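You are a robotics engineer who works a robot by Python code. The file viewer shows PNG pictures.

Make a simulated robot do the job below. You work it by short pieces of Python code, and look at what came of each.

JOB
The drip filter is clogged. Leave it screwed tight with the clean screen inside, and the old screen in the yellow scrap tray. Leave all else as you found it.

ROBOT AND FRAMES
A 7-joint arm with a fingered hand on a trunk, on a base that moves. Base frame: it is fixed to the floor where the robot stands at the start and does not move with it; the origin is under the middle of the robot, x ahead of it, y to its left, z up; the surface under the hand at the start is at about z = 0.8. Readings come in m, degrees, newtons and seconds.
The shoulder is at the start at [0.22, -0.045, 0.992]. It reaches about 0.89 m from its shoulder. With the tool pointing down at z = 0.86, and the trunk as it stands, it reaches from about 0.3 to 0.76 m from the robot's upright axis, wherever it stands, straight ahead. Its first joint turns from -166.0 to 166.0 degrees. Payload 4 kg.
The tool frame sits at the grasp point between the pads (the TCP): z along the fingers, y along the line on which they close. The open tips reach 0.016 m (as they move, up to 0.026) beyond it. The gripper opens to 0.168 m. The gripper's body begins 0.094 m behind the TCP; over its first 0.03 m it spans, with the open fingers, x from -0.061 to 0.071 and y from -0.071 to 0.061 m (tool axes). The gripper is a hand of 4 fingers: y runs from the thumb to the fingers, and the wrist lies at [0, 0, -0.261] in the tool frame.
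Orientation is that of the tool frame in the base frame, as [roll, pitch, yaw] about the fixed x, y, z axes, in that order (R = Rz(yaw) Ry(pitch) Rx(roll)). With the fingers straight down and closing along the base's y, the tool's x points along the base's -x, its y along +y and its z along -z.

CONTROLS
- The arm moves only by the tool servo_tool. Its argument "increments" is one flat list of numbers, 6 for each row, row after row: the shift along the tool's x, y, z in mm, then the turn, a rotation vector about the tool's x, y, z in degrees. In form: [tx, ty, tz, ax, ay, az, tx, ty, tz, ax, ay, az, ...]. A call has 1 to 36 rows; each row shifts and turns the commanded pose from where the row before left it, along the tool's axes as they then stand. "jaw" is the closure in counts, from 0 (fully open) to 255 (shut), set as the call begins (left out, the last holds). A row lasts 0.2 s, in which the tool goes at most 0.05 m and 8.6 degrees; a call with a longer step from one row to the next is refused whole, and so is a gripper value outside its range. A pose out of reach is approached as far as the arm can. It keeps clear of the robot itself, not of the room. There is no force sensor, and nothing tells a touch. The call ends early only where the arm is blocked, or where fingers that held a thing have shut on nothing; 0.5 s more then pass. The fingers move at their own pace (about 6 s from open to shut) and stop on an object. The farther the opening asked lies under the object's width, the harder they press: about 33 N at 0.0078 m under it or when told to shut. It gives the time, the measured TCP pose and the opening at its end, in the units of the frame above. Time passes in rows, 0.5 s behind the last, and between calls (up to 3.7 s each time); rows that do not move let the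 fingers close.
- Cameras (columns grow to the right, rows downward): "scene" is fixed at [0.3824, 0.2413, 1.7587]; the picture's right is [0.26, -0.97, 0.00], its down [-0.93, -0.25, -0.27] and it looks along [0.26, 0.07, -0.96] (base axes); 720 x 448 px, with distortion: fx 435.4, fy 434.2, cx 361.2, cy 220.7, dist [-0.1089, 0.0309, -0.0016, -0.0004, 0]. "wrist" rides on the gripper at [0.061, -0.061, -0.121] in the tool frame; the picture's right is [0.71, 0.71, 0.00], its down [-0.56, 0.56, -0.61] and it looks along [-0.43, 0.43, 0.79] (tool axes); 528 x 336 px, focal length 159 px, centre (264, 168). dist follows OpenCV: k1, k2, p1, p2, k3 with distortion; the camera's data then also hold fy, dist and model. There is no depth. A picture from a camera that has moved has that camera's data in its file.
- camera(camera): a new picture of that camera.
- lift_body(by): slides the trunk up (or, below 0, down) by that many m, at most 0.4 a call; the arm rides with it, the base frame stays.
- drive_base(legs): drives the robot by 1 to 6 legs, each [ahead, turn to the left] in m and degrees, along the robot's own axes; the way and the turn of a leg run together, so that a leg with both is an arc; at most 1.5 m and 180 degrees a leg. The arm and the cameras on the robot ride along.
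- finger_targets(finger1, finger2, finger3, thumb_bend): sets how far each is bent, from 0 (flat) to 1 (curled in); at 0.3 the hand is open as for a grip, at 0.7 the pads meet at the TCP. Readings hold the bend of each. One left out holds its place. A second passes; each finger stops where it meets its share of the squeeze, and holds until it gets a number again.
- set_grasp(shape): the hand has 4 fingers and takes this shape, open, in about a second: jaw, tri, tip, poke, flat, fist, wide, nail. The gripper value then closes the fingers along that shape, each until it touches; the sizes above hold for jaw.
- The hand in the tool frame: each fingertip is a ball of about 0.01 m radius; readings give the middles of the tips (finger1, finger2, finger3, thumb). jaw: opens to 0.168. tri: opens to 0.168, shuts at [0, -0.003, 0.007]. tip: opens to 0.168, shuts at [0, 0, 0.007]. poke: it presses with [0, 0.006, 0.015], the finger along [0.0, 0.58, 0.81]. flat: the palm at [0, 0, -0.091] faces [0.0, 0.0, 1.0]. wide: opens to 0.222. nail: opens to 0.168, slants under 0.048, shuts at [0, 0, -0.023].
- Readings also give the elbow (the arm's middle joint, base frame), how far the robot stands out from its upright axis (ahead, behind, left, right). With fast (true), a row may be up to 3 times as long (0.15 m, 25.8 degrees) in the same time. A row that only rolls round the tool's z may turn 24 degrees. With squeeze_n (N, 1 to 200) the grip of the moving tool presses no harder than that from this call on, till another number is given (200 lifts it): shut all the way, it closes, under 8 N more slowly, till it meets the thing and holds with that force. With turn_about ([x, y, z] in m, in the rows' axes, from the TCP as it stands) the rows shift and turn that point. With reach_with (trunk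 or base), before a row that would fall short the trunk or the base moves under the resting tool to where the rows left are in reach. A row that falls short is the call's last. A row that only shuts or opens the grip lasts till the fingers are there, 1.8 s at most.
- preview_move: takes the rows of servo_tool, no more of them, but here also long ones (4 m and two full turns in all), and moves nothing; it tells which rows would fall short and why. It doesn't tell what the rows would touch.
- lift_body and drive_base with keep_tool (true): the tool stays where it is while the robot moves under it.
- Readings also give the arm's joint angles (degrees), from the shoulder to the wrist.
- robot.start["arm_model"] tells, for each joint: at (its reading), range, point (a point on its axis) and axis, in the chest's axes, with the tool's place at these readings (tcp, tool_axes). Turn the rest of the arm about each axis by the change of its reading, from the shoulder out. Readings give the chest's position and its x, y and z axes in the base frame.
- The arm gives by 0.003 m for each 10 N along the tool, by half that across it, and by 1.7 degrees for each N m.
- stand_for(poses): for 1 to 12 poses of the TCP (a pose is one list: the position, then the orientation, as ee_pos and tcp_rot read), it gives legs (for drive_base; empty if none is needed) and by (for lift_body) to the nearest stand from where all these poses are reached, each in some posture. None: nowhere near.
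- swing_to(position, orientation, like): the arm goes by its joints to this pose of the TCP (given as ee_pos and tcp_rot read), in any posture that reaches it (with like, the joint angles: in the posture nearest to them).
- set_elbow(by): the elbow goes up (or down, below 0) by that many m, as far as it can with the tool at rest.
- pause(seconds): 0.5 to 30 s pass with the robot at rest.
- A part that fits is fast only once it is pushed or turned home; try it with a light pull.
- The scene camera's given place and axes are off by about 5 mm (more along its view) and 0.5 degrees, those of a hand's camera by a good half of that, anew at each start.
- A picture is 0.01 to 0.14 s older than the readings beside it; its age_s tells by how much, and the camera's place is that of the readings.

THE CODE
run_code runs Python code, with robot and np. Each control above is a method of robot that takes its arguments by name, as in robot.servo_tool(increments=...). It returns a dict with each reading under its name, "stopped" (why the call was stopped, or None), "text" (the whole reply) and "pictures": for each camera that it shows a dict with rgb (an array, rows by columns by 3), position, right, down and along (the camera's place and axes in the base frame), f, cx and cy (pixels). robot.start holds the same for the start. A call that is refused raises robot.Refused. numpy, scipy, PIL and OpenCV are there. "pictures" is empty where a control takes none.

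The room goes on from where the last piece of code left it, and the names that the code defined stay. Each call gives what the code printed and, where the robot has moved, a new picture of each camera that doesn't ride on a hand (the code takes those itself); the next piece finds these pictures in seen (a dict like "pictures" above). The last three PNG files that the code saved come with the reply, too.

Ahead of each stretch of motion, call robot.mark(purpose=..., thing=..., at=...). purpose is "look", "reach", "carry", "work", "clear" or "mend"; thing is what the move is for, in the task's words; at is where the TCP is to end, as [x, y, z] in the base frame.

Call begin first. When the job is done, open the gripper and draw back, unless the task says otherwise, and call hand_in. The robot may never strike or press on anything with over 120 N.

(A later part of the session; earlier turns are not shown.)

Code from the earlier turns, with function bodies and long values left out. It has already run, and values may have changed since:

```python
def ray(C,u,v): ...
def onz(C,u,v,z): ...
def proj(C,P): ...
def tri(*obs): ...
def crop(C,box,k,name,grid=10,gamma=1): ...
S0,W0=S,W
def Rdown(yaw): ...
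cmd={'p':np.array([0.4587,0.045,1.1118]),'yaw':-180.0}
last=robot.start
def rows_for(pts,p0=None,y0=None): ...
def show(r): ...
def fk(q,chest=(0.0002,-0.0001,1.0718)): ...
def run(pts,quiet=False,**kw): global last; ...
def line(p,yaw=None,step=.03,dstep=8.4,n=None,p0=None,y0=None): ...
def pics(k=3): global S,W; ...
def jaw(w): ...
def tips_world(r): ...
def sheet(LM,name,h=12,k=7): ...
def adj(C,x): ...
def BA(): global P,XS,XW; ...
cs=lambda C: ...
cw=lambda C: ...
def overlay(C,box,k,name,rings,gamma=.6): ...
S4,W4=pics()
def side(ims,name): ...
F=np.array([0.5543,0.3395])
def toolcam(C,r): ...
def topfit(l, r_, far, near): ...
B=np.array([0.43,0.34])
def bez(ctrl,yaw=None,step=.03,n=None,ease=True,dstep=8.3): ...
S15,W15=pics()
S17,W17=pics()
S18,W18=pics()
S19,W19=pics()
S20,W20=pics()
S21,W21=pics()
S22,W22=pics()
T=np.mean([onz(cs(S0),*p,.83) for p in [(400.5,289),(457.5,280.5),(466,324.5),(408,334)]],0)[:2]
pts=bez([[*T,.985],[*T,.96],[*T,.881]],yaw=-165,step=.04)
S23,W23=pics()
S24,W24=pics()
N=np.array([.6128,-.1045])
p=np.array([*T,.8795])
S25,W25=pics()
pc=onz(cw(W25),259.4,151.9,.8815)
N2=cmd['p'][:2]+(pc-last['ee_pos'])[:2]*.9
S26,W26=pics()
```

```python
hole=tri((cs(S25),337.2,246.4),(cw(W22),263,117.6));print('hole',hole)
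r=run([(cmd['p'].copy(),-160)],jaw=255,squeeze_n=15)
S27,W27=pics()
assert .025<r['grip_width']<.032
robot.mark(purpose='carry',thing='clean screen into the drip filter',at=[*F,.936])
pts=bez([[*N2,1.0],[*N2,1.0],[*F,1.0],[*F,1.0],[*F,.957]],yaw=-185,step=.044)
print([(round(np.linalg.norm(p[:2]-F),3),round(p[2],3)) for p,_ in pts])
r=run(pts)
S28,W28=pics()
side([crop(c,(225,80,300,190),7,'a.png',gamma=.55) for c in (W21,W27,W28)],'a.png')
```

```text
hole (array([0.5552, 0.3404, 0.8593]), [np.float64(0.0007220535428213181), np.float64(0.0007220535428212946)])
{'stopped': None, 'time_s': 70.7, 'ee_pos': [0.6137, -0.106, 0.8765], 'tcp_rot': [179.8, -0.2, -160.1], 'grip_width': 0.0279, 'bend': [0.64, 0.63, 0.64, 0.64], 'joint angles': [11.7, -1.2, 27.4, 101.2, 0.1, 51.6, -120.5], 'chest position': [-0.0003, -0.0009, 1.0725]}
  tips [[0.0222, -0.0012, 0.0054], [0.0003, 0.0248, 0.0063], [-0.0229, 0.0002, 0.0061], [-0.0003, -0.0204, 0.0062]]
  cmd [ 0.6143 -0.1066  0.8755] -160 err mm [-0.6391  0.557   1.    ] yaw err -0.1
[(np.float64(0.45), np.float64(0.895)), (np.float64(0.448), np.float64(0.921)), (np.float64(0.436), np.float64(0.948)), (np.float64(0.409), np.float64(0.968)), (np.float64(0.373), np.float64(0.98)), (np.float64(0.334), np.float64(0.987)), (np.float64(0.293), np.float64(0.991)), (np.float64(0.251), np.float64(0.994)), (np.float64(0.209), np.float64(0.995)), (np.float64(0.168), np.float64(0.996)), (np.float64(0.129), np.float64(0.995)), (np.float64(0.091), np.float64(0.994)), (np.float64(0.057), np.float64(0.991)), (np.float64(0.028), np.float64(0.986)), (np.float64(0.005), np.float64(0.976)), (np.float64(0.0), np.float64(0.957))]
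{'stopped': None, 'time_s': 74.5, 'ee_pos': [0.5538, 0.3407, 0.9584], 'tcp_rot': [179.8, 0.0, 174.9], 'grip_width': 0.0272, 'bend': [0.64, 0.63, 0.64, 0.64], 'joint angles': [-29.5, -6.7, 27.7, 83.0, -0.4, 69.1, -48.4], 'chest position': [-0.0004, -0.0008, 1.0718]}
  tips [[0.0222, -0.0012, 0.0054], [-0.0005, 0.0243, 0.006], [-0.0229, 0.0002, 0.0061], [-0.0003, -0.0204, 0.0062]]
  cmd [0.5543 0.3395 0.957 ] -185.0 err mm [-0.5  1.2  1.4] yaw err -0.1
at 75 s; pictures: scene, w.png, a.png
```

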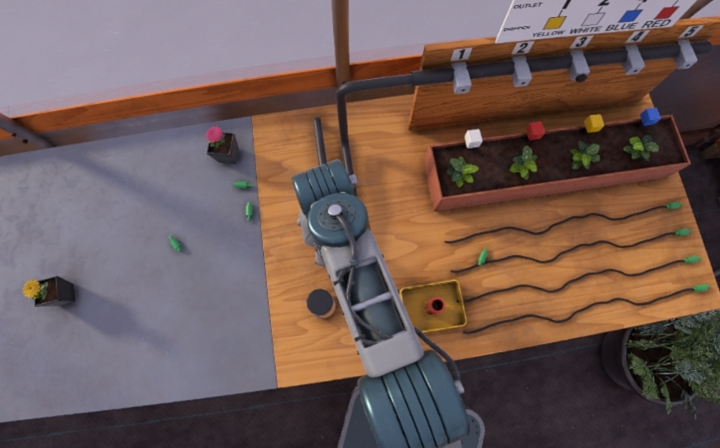

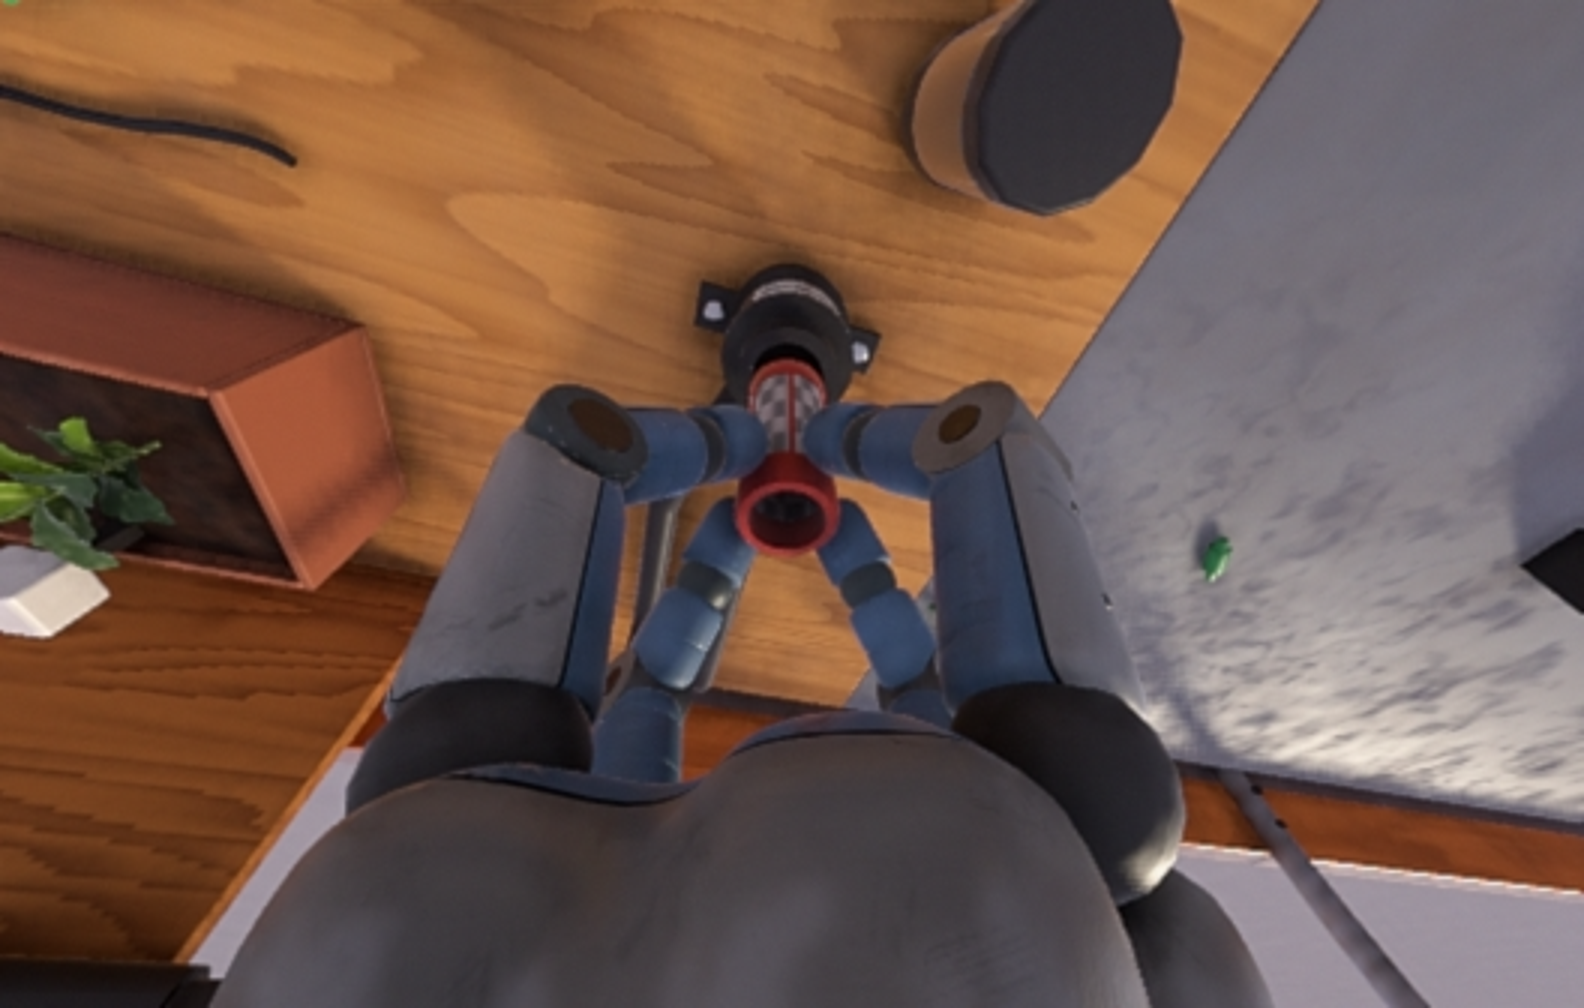

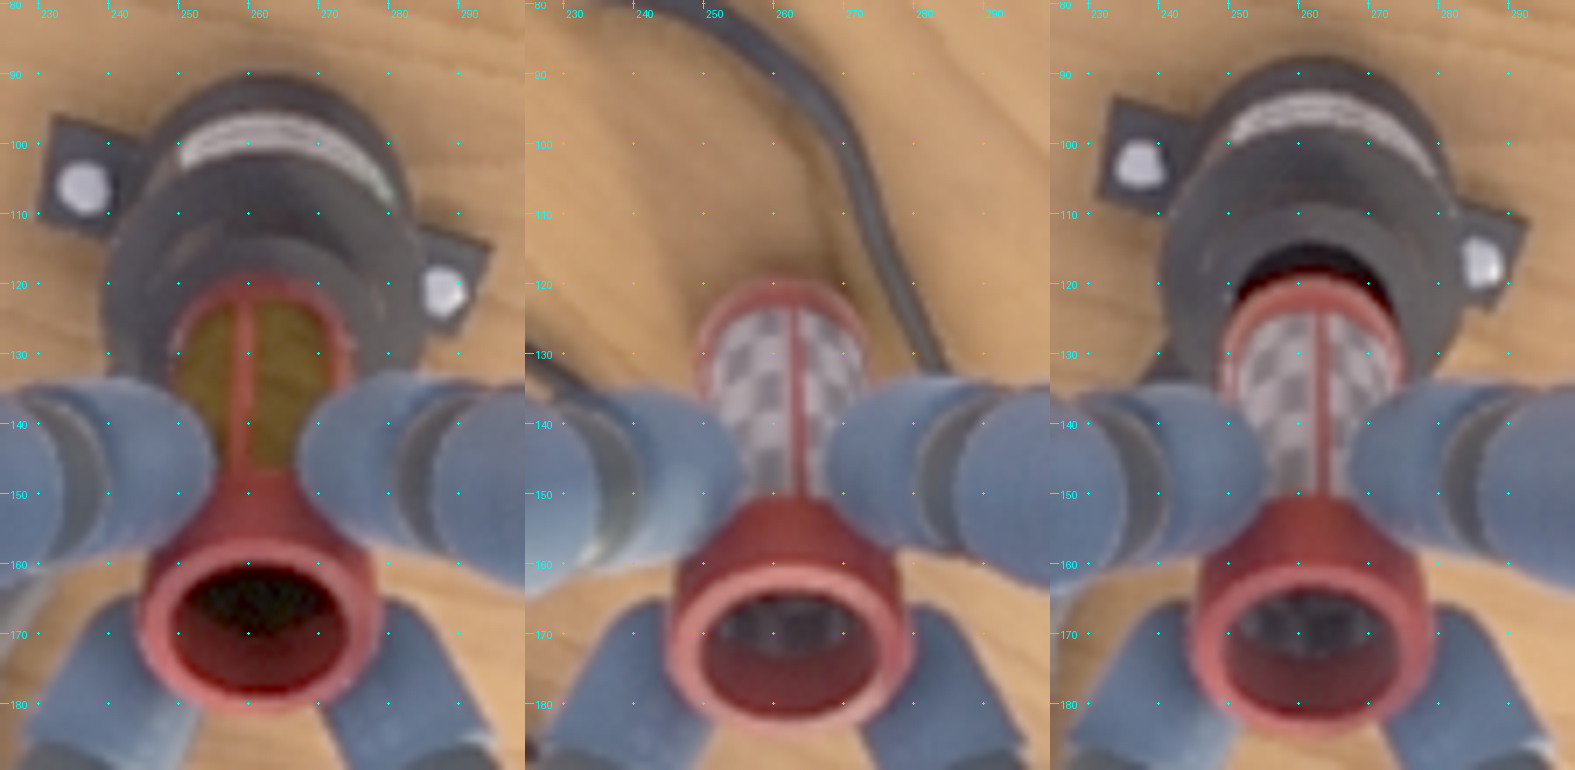

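```python
def prof(C,u,v0,v1): 
    for v in range(v0,v1): print(v,C['rgb'][v,u-1:u+2].mean(0).round(),end=' | ')
    print()
prof(W28,262,106,126);prof(W22,263,102,124);prof(W21,262,110,124);prof(W20,262,112,126);prof(W26,262,114,124)
C=cw(W28);az=np.array(C['along'][:2]);az/=np.linalg.norm(az)
def loc(C,u,v,z):
    C=cw(C);p=onz(C,u,v,z)[:2]-F;return np.array([p@az,p@[-az[1],az[0]]])*1000
for z in (.862,.866,.87): print('hole near edge',z,loc(W28,261.8,114,z),loc(W22,263,108,z),'sides',loc(W22,252.5,118,z),loc(W22,273.5,118,z))
for z in (.879,.881,.883): print('screen near edge',z,loc(W28,262,118.4,z),'sides',loc(W28,249.5,130,z),loc(W28,274.5,130,z))
print('bolts mid',[ (loc(c,*a,.804)+loc(c,*b,.804))/2 for c,a,b in [(W20,(236.6,108.2),(288.3,123.4)),(W21,(236.4,106.3),(288,121.3)),(W22,(239.8,98.6),(285.5,112.5)),(W28,(237.3,102.9),(286.3,117.1))]])
```

```text
106 [22. 18. 20.] | 107 [23. 18. 20.] | 108 [24. 19. 21.] | 109 [39. 34. 36.] | 110 [42. 37. 38.] | 111 [42. 36. 39.] | 112 [43. 37. 40.] | 113 [42. 37. 40.] | 114 [23. 19. 21.] | 115 [6. 3. 5.] | 116 [7. 4. 6.] | 117 [9. 4. 6.] | 118 [14.  0.  0.] | 119 [53. 17. 16.] | 120 [107.  49.  47.] | 121 [116.  44.  40.] | 122 [112.  35.  32.] | 123 [104.  34.  31.] | 124 [98. 42. 43.] | 125 [104.  63.  65.] | 
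102 [37. 31. 34.] | 103 [40. 34. 38.] | 104 [47. 41. 45.] | 105 [46. 42. 46.] | 106 [47. 43. 47.] | 107 [48. 44. 47.] | 108 [27. 23. 26.] | 109 [10.  8. 11.] | 110 [11. 10. 12.] | 111 [13. 11. 14.] | 112 [14. 12. 16.] | 113 [14. 14. 17.] | 114 [15. 14. 18.] | 115 [16. 14. 18.] | 116 [19. 12. 15.] | 117 [38. 16. 17.] | 118 [86. 41. 41.] | 119 [124.  58.  57.] | 120 [121.  45.  43.] | 121 [113.  38.  34.] | 122 [93. 32. 22.] | 123 [71. 29. 11.] | 
110 [23. 18. 20.] | 111 [22. 18. 20.] | 112 [21. 16. 19.] | 113 [25. 20. 23.] | 114 [31. 27. 31.] | 115 [31. 27. 31.] | 116 [29. 25. 30.] | 117 [30. 23. 27.] | 118 [36. 21. 25.] | 119 [48. 20. 22.] | 120 [59. 19. 20.] | 121 [67. 22. 19.] | 122 [65. 23. 16.] | 123 [55. 22.  9.] | 
112 [21. 17. 19.] | 113 [23. 19. 20.] | 114 [23. 18. 19.] | 115 [23. 18. 19.] | 116 [24. 18. 20.] | 117 [24. 19. 22.] | 118 [20. 18. 20.] | 119 [21. 17. 19.] | 120 [24. 14. 16.] | 121 [41. 17. 19.] | 122 [61. 26. 24.] | 123 [54. 21. 11.] | 124 [48. 20.  6.] | 125 [47. 23.  7.] | 
114 [95. 58. 36.] | 115 [90. 55. 34.] | 116 [85. 51. 32.] | 117 [82. 47. 30.] | 118 [89. 48. 35.] | 119 [95. 47. 38.] | 120 [93. 37. 33.] | 121 [92. 35. 34.] | 122 [95. 48. 50.] | 123 [93. 61. 65.] | 
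hole near edge 0.862 [-13.1281  -0.8664] [-13.6389  -0.5207] sides [  1.1458 -16.375 ] [ 1.0655 15.2451]
hole near edge 0.866 [-14.5185  -0.8125] [-14.8741  -0.4818] sides [ -0.3405 -16.0668] [-0.4194 15.0162]
hole near edge 0.87 [-15.9089  -0.7585] [-16.1093  -0.4429] sides [ -1.8268 -15.7586] [-1.9044 14.7873]
screen near edge 0.879 [-13.5457  -0.4397] sides [  1.8686 -16.8754] [ 1.9046 15.7326]
screen near edge 0.881 [-14.2974  -0.4148] sides [  0.9582 -16.6813] [ 0.9939 15.5911]
screen near edge 0.883 [-15.0491  -0.3898] sides [  0.0478 -16.4872] [ 0.0831 15.4495]
bolts mid [array([2.2524, 0.5943]), array([1.2396, 0.7262]), array([ 0.2844, -0.6603]), array([ 0.6538, -0.477 ])]
at 75 s; pictures: none, as the robot has not moved
```

```python
G=F-az*.0005
r=run(line([*G,.940],n=5))
S29,W29=pics()
if r['ee_pos'][2]-cmd['p'][2]<.003:
    robot.mark(purpose='work',thing='clean screen (press it home)',at=[*F,.935])
    r=run(line([*G,.9315],n=4))
S30,W30=pics()
side([crop(c,(225,80,300,190),7,'a.png',gamma=.55) for c in (W20,W29,W30)],'a.png')
```

```text
{'stopped': None, 'time_s': 76.0, 'ee_pos': [0.5543, 0.3396, 0.9417], 'tcp_rot': [179.9, 0.0, 175.0], 'grip_width': 0.0272, 'bend': [0.64, 0.63, 0.64, 0.64], 'joint angles': [-29.4, -6.9, 28.7, 85.0, -0.3, 66.3, -48.4], 'chest position': [-0.0005, -0.0008, 1.0718]}
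  tips [[0.0201, -0.0001, 0.0065], [-0.0002, 0.0254, 0.0059], [-0.0229, 0.0002, 0.0061], [-0.0003, -0.0204, 0.0062]]
  cmd [0.5539 0.3392 0.94  ] -185.0 err mm [0.3829 0.4216 1.7   ] yaw err 0.0
{'stopped': None, 'time_s': 77.1, 'ee_pos': [0.5547, 0.3385, 0.9325], 'tcp_rot': [179.8, 0.0, 174.9], 'grip_width': 0.0272, 'bend': [0.64, 0.63, 0.64, 0.64], 'joint angles': [-29.3, -7.0, 29.1, 86.0, -0.3, 64.8, -48.4], 'chest position': [-0.0004, -0.0008, 1.0718]}
  tips [[0.0201, -0.0001, 0.0065], [-0.0002, 0.0254, 0.0059], [-0.0229, 0.0002, 0.0061], [-0.0003, -0.0204, 0.0062]]
  cmd [0.5539 0.3392 0.9315] -185.0 err mm [ 0.7829 -0.6784  1.    ] yaw err -0.1
at 77 s; pictures: scene, w.png, a.png
```

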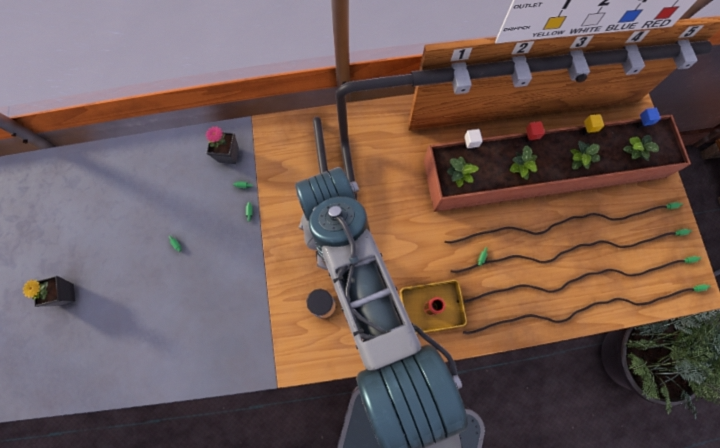

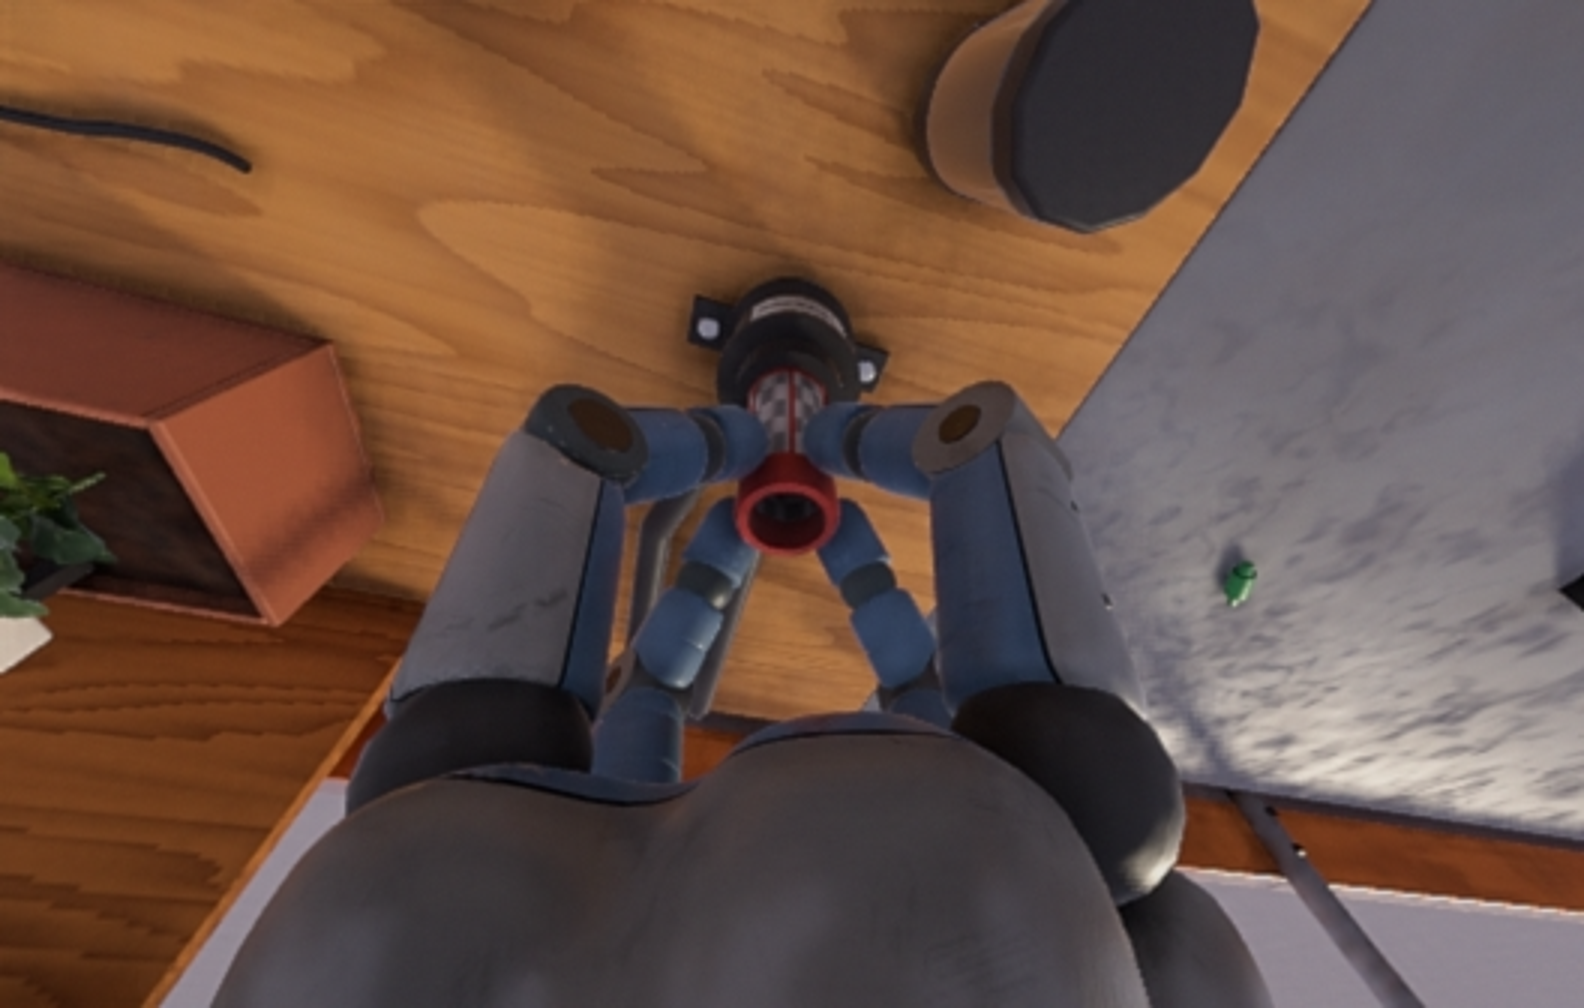

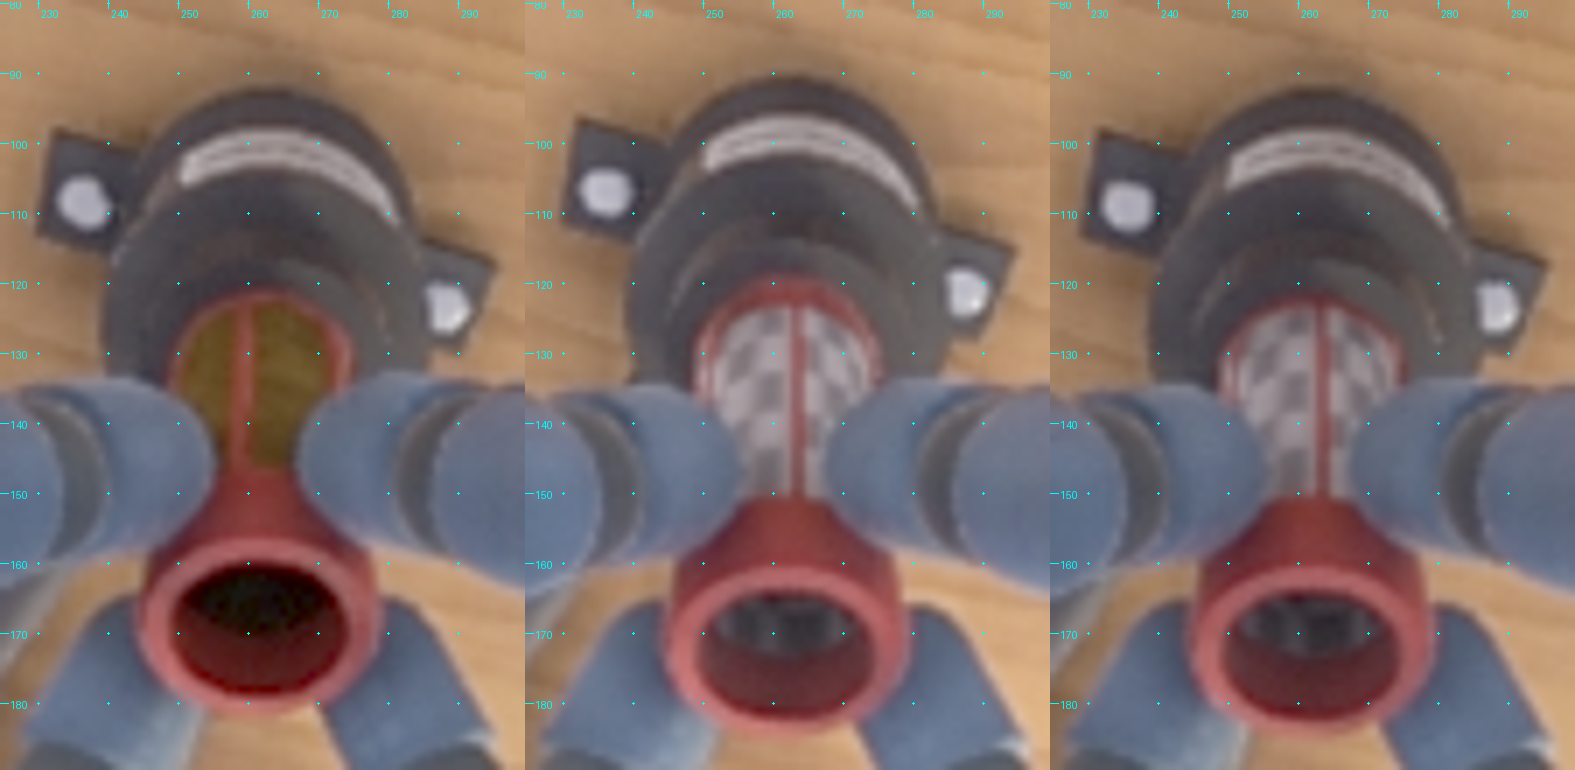

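```python
r=run(line([*G,.928],n=2))
S31,W31=pics()
side([crop(c,(225,80,300,190),7,'a.png',gamma=.55) for c in (W20,W30,W31)],'a.png')
```

```text
{'stopped': None, 'time_s': 77.9, 'ee_pos': [0.555, 0.3384, 0.932], 'tcp_rot': [179.8, 0.0, 174.9], 'grip_width': 0.0267, 'bend': [0.65, 0.63, 0.64, 0.64], 'joint angles': [-29.2, -7.0, 29.4, 85.8, -0.3, 64.7, -48.5], 'chest position': [-0.0009, -0.0011, 1.0718]}
  tips [[0.0201, -0.0001, 0.0065], [0.0007, 0.0241, 0.0059], [-0.0229, 0.0002, 0.0061], [-0.0003, -0.0204, 0.0062]]
  cmd [0.5539 0.3392 0.928 ] -185.0 err mm [ 1.0829 -0.7784  4.    ] yaw err -0.1
at 78 s; pictures: scene, w.png, a.png
```

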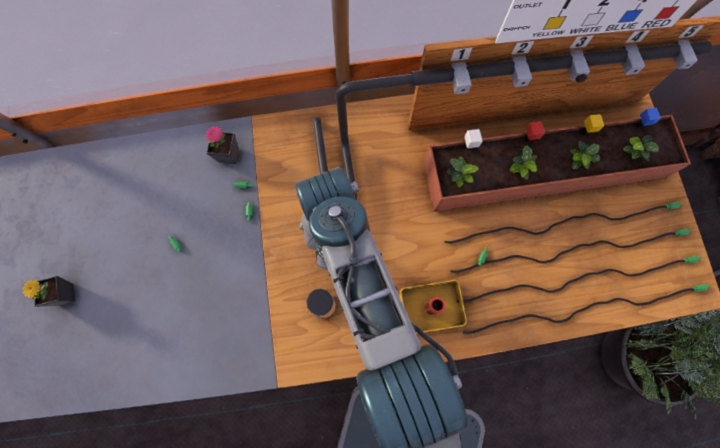

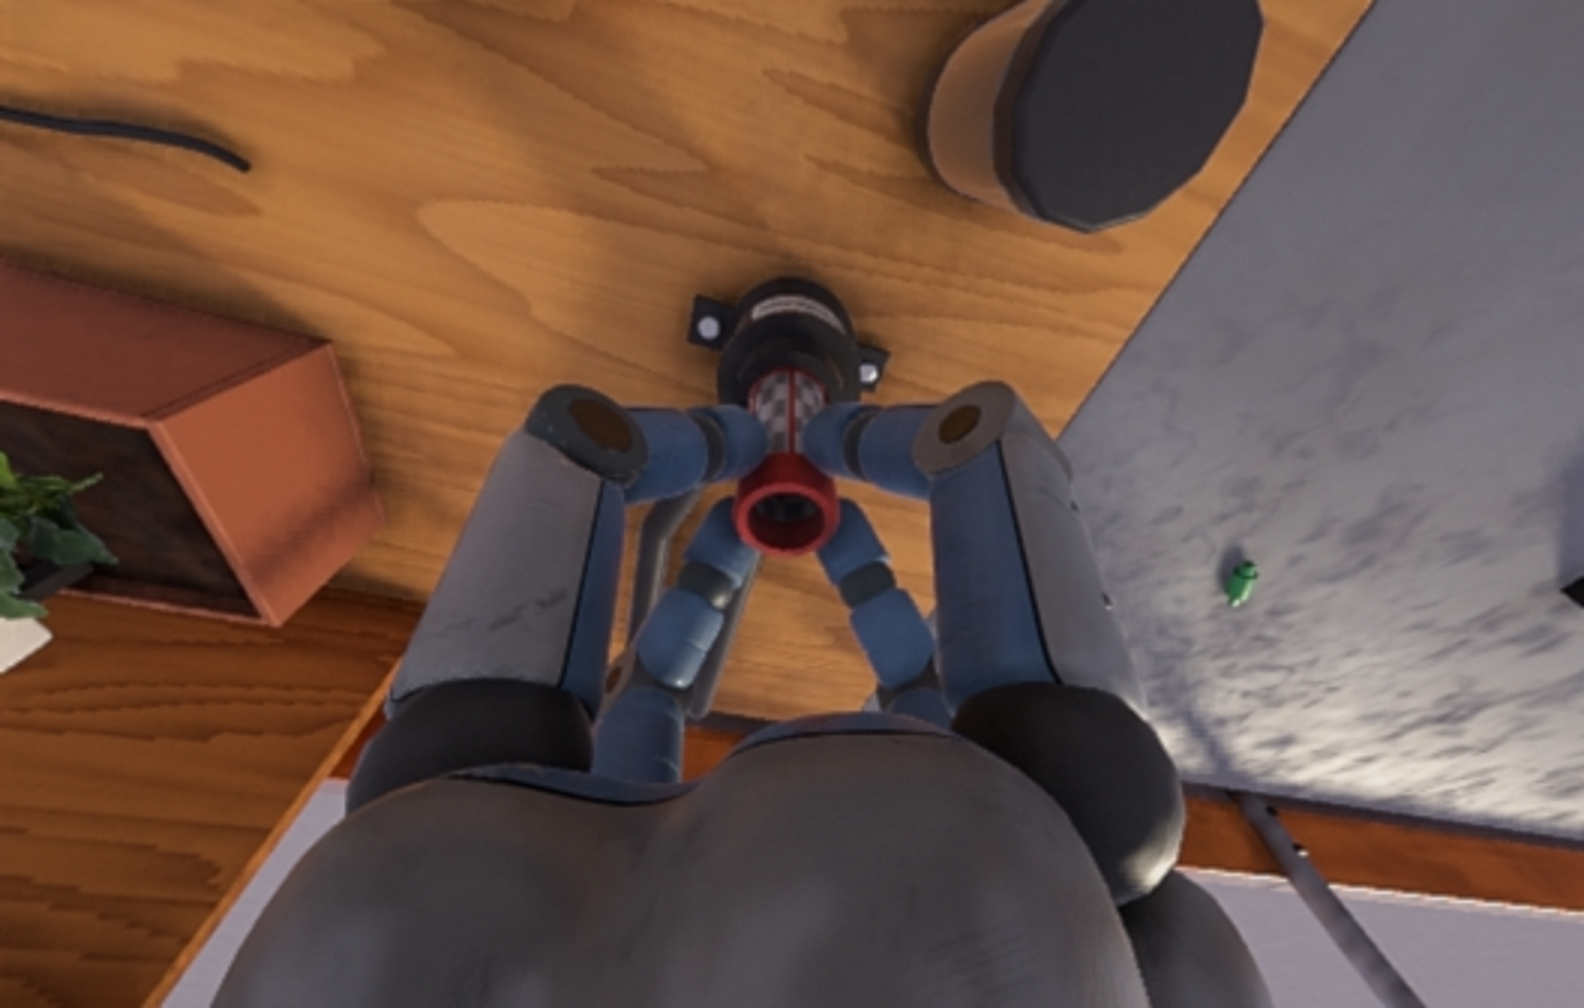

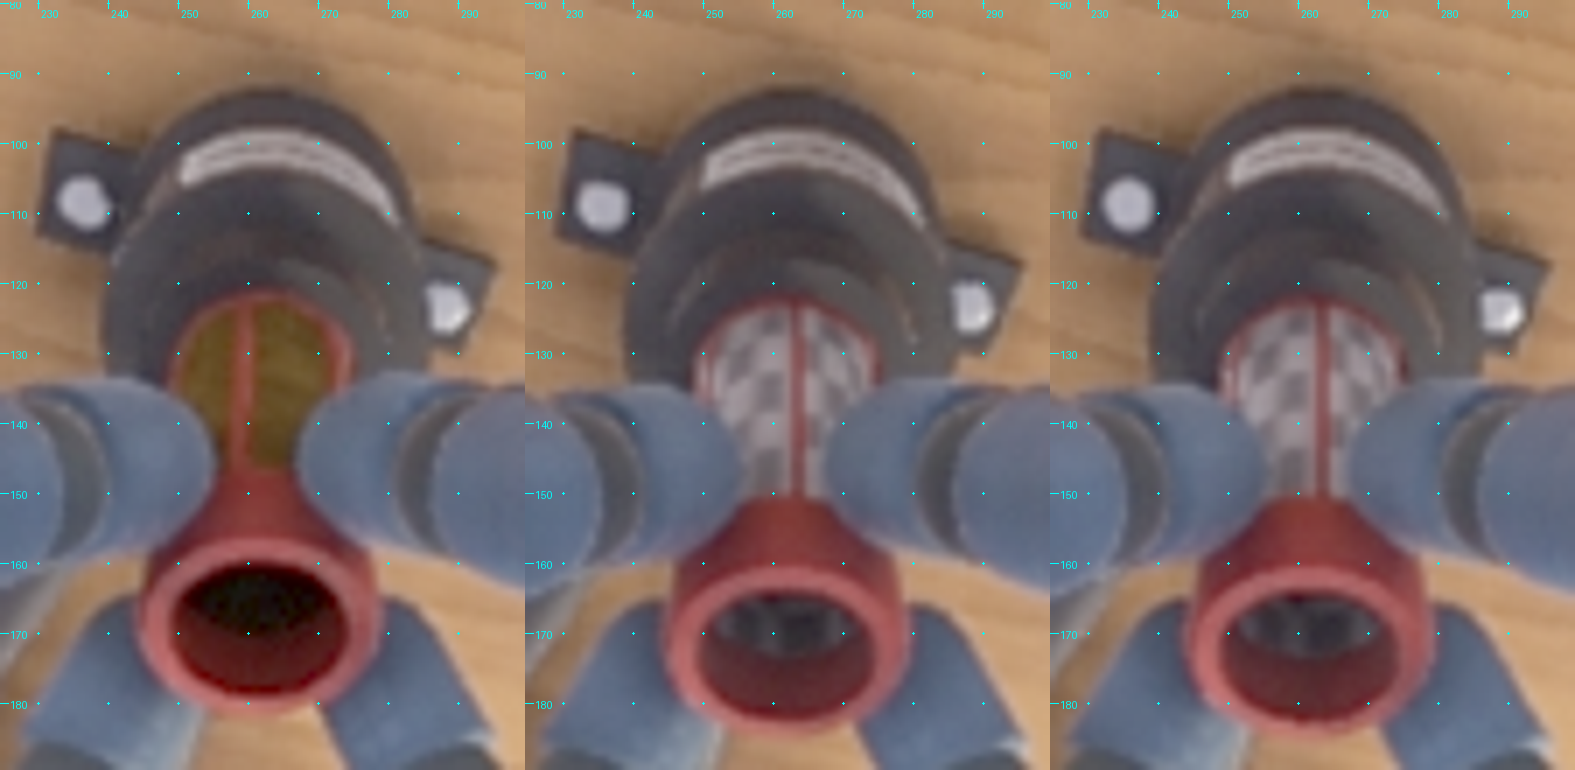

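```python
robot.mark(purpose='clear',thing='clean screen',at=[*F,.962])
p=np.array([*G,.9305])
r=run([(p,-185)]*4+line([*F,.962],p0=p,n=2),jaw=jaw(.074),squeeze_n=200)
S32,W32=pics()
side([crop(c,(225,80,300,175),10,'a.png',gamma=.55) for c in (W18,W32)],'a.png')
print('bowl',tri((cs(S25),319.5,301.3),(cw(W17),260.4,152.5)),onz(cw(W17),260.4,152.5,.9027),onz(cs(S25),319.5,301.3,.9027))
for yb,yf in((-95,-20),(-95,-35),(-95,-50)):
    print(yb,yf,robot.preview_move(increments=rows_for([([*F,.98],-175),([*B,.95],yb),([*B,.885],yb),([*B,1.05],(yb+yf)/2),([*F,1.05],yf),([*F,.94],yf),([*F,.94],-470)]))['text'])
```

```text
{'stopped': None, 'time_s': 79.7, 'ee_pos': [0.5552, 0.3394, 0.9633], 'tcp_rot': [179.8, 0.1, 175.0], 'grip_width': 0.0746, 'bend': [0.53, 0.53, 0.53, 0.52], 'joint angles': [-29.3, -6.9, 27.4, 82.5, -0.3, 69.9, -48.4], 'chest position': [-0.0003, -0.0007, 1.0718]}
  tips [[0.0462, 0.0007, 0.0073], [0.0001, 0.0461, 0.0055], [-0.0467, 0.0001, 0.0072], [0.0004, -0.0466, 0.0059]]
  cmd [0.5543 0.3395 0.962 ] -185.0 err mm [ 0.9 -0.1  1.3] yaw err 0.0
bowl (array([0.4314, 0.3395, 0.9054]), [np.float64(7.389538352532043e-05), np.float64(7.38953835252877e-05)]) [0.4327 0.3406 0.9027] [0.4316 0.3398 0.9027]
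Traceback (most recent call last):
  File "code37", line 9, in <module>
    print(yb,yf,robot.preview_move(increments=rows_for([([*F,.98],-175),([*B,.95],yb),([*B,.885],yb),([*B,1.05],(yb+yf)/2),([*F,1.05],yf),([*F,.94],yf),([*F,.94],-470)]))['text'])
                ~~~~~~~~~~~~~~~~~~^^^^^^^^^^^^^^^^^^^^^^^^^^^^^^^^^^^^^^^^^^^^^^^^^^^^^^^^^^^^^^^^^^^^^^^^^^^^^^^^^^^^^^^^^^^^^^^^^^^^^^^^^^^^^^^^^^^^^^^^^^^^^^^^^^^^^^^^
Refused: 450.0 is not a number from -400 to 400
at 80 s; pictures: scene, w.png, a.png
```

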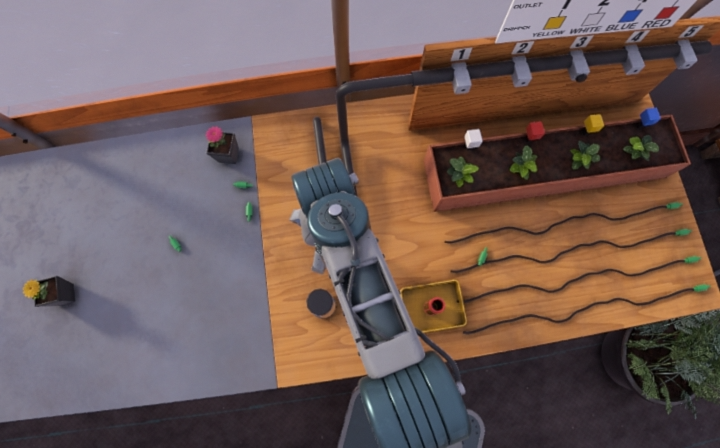

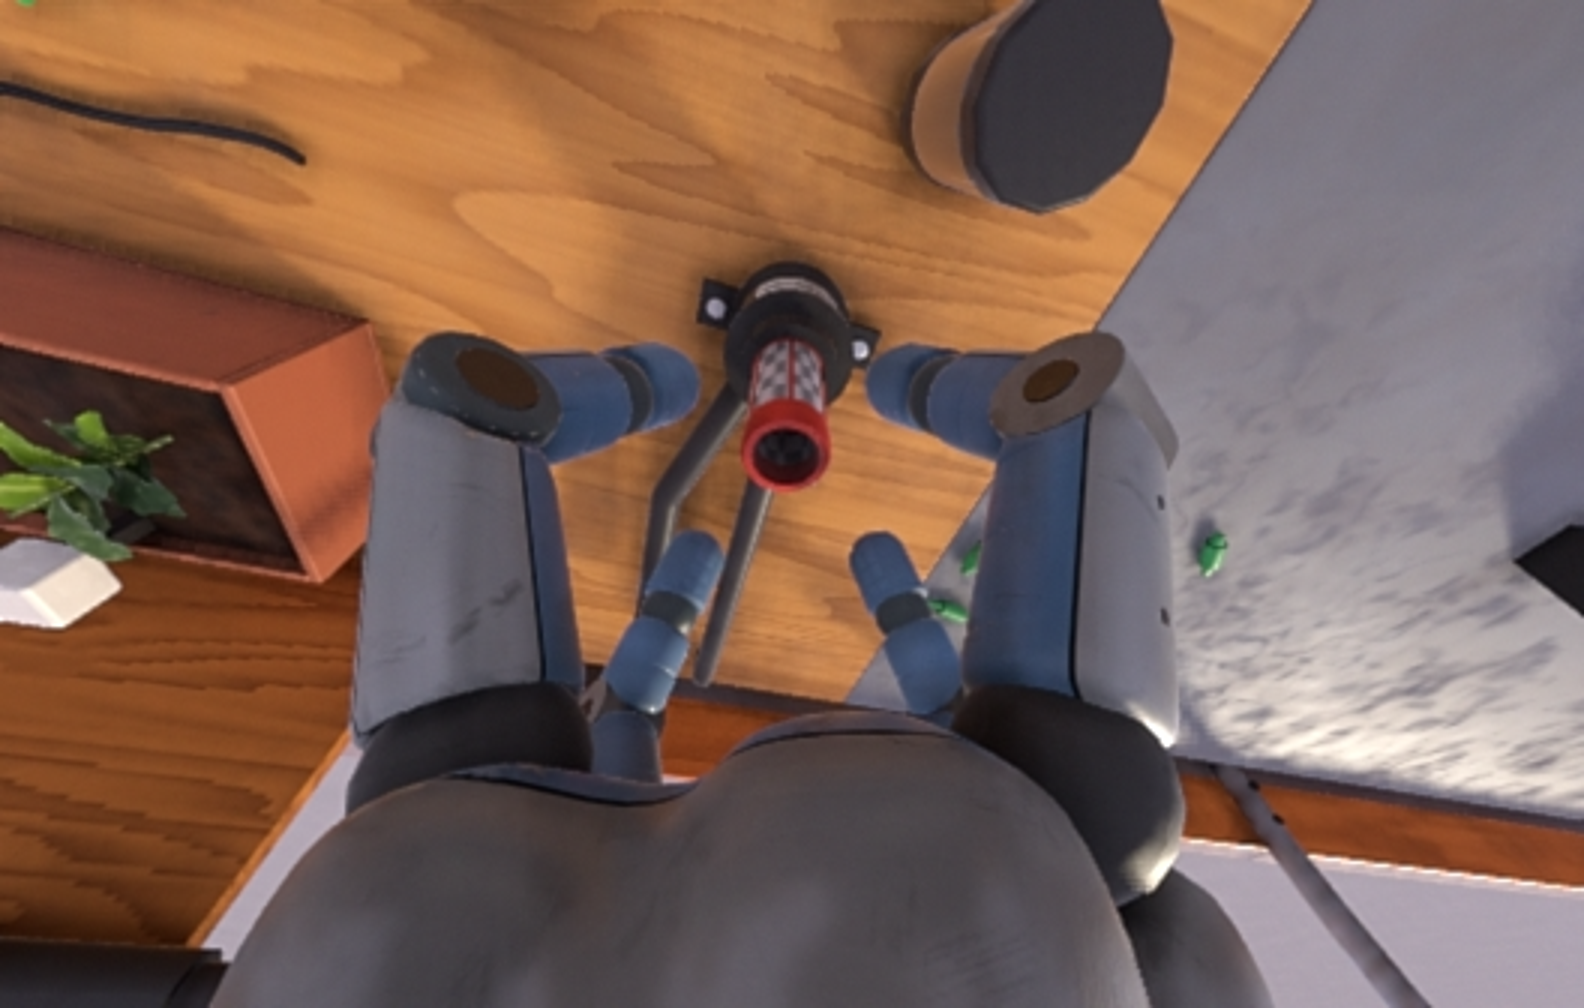

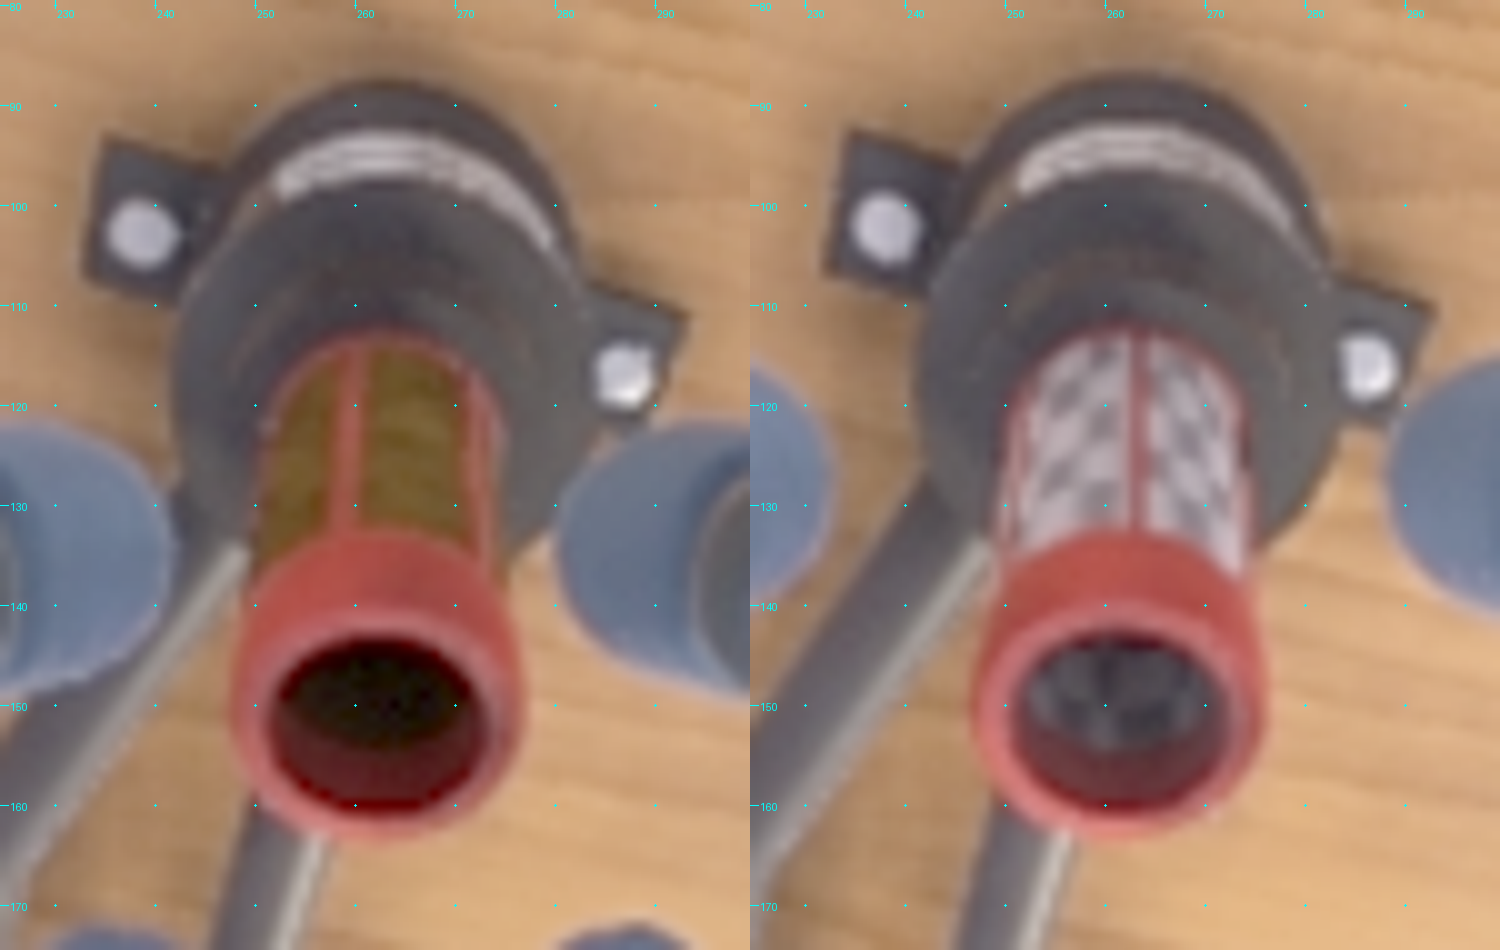

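```python
B=np.array([.4312,.3398])
for yb,yf in((-125,-35),(-125,-50),(-125,-65)):
    print(yb,yf,robot.preview_move(increments=rows_for([([*B,.95],yb),([*B,.885],yb),([*B,1.05],(yb+yf)/2),([*F,1.05],yf),([*F,.94],yf),([*F,.94],-250),([*F,.94],-470)]))['text'])
```

```text
-125 -35 every row is in reach
fingertips at the last pose, as now bent (base frame): [[0.539, 0.296, 0.934], [0.512, 0.355, 0.935], [0.571, 0.383, 0.934], [0.599, 0.323, 0.935]]
-125 -50 every row is in reach
fingertips at the last pose, as now bent (base frame): [[0.539, 0.296, 0.934], [0.512, 0.355, 0.935], [0.571, 0.383, 0.934], [0.599, 0.323, 0.935]]
-125 -65 every row is in reach
fingertips at the last pose, as now bent (base frame): [[0.539, 0.296, 0.934], [0.512, 0.355, 0.935], [0.571, 0.383, 0.934], [0.599, 0.323, 0.935]]
at 80 s; pictures: scene
```

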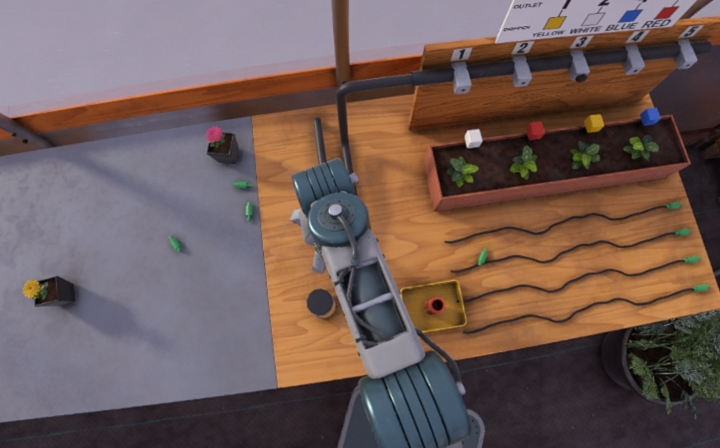

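```python
robot.mark(purpose='reach',thing='drip filter bowl',at=[*B,.886])
pts=bez([[.52,.3395,.995],[*B,.99],[*B,.96],[*B,.92]],yaw=-125,n=10)
pts+=line([*B,.885],-125,n=3,p0=pts[-1][0],y0=-125)
print([(round(np.linalg.norm(p[:2]-B),3),round(p[2],3)) for p,_ in pts])
r=run(pts,jaw=jaw(.070))
S33,W33=pics()
side([crop(c,(215,85,315,215),7,'a.png',gamma=.6) for c in (W4,W33)],'a.png')
side([crop(c,(315,222,365,272),14,'b.png',gamma=.6) for c in (S15,S33)],'b.png')
```

```text
[(np.float64(0.115), np.float64(0.969)), (np.float64(0.101), np.float64(0.975)), (np.float64(0.084), np.float64(0.98)), (np.float64(0.064), np.float64(0.983)), (np.float64(0.043), np.float64(0.981)), (np.float64(0.024), np.float64(0.975)), (np.float64(0.008), np.float64(0.962)), (np.float64(0.002), np.float64(0.946)), (np.float64(0.0), np.float64(0.931)), (np.float64(0.0), np.float64(0.92)), (np.float64(0.0), np.float64(0.908)), (np.float64(0.0), np.float64(0.897)), (np.float64(0.0), np.float64(0.885))]
{'stopped': None, 'time_s': 82.8, 'ee_pos': [0.4305, 0.3388, 0.885], 'tcp_rot': [-180.0, -0.1, -125.1], 'grip_width': 0.0693, 'bend': [0.53, 0.54, 0.53, 0.53], 'joint angles': [-25.0, -25.8, 16.9, 114.9, 0.2, 48.1, -94.3], 'chest position': [-0.0004, -0.0008, 1.0718]}
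  tips [[0.0436, 0.0014, 0.0071], [0.0007, 0.0441, 0.0068], [-0.0441, -0.0001, 0.007], [0.0002, -0.044, 0.0067]]
  cmd [0.4312 0.3398 0.885 ] -125.0 err mm [-0.7 -1.   0. ] yaw err -0.1
at 83 s; pictures: scene, w.png, a.png, b.png
```

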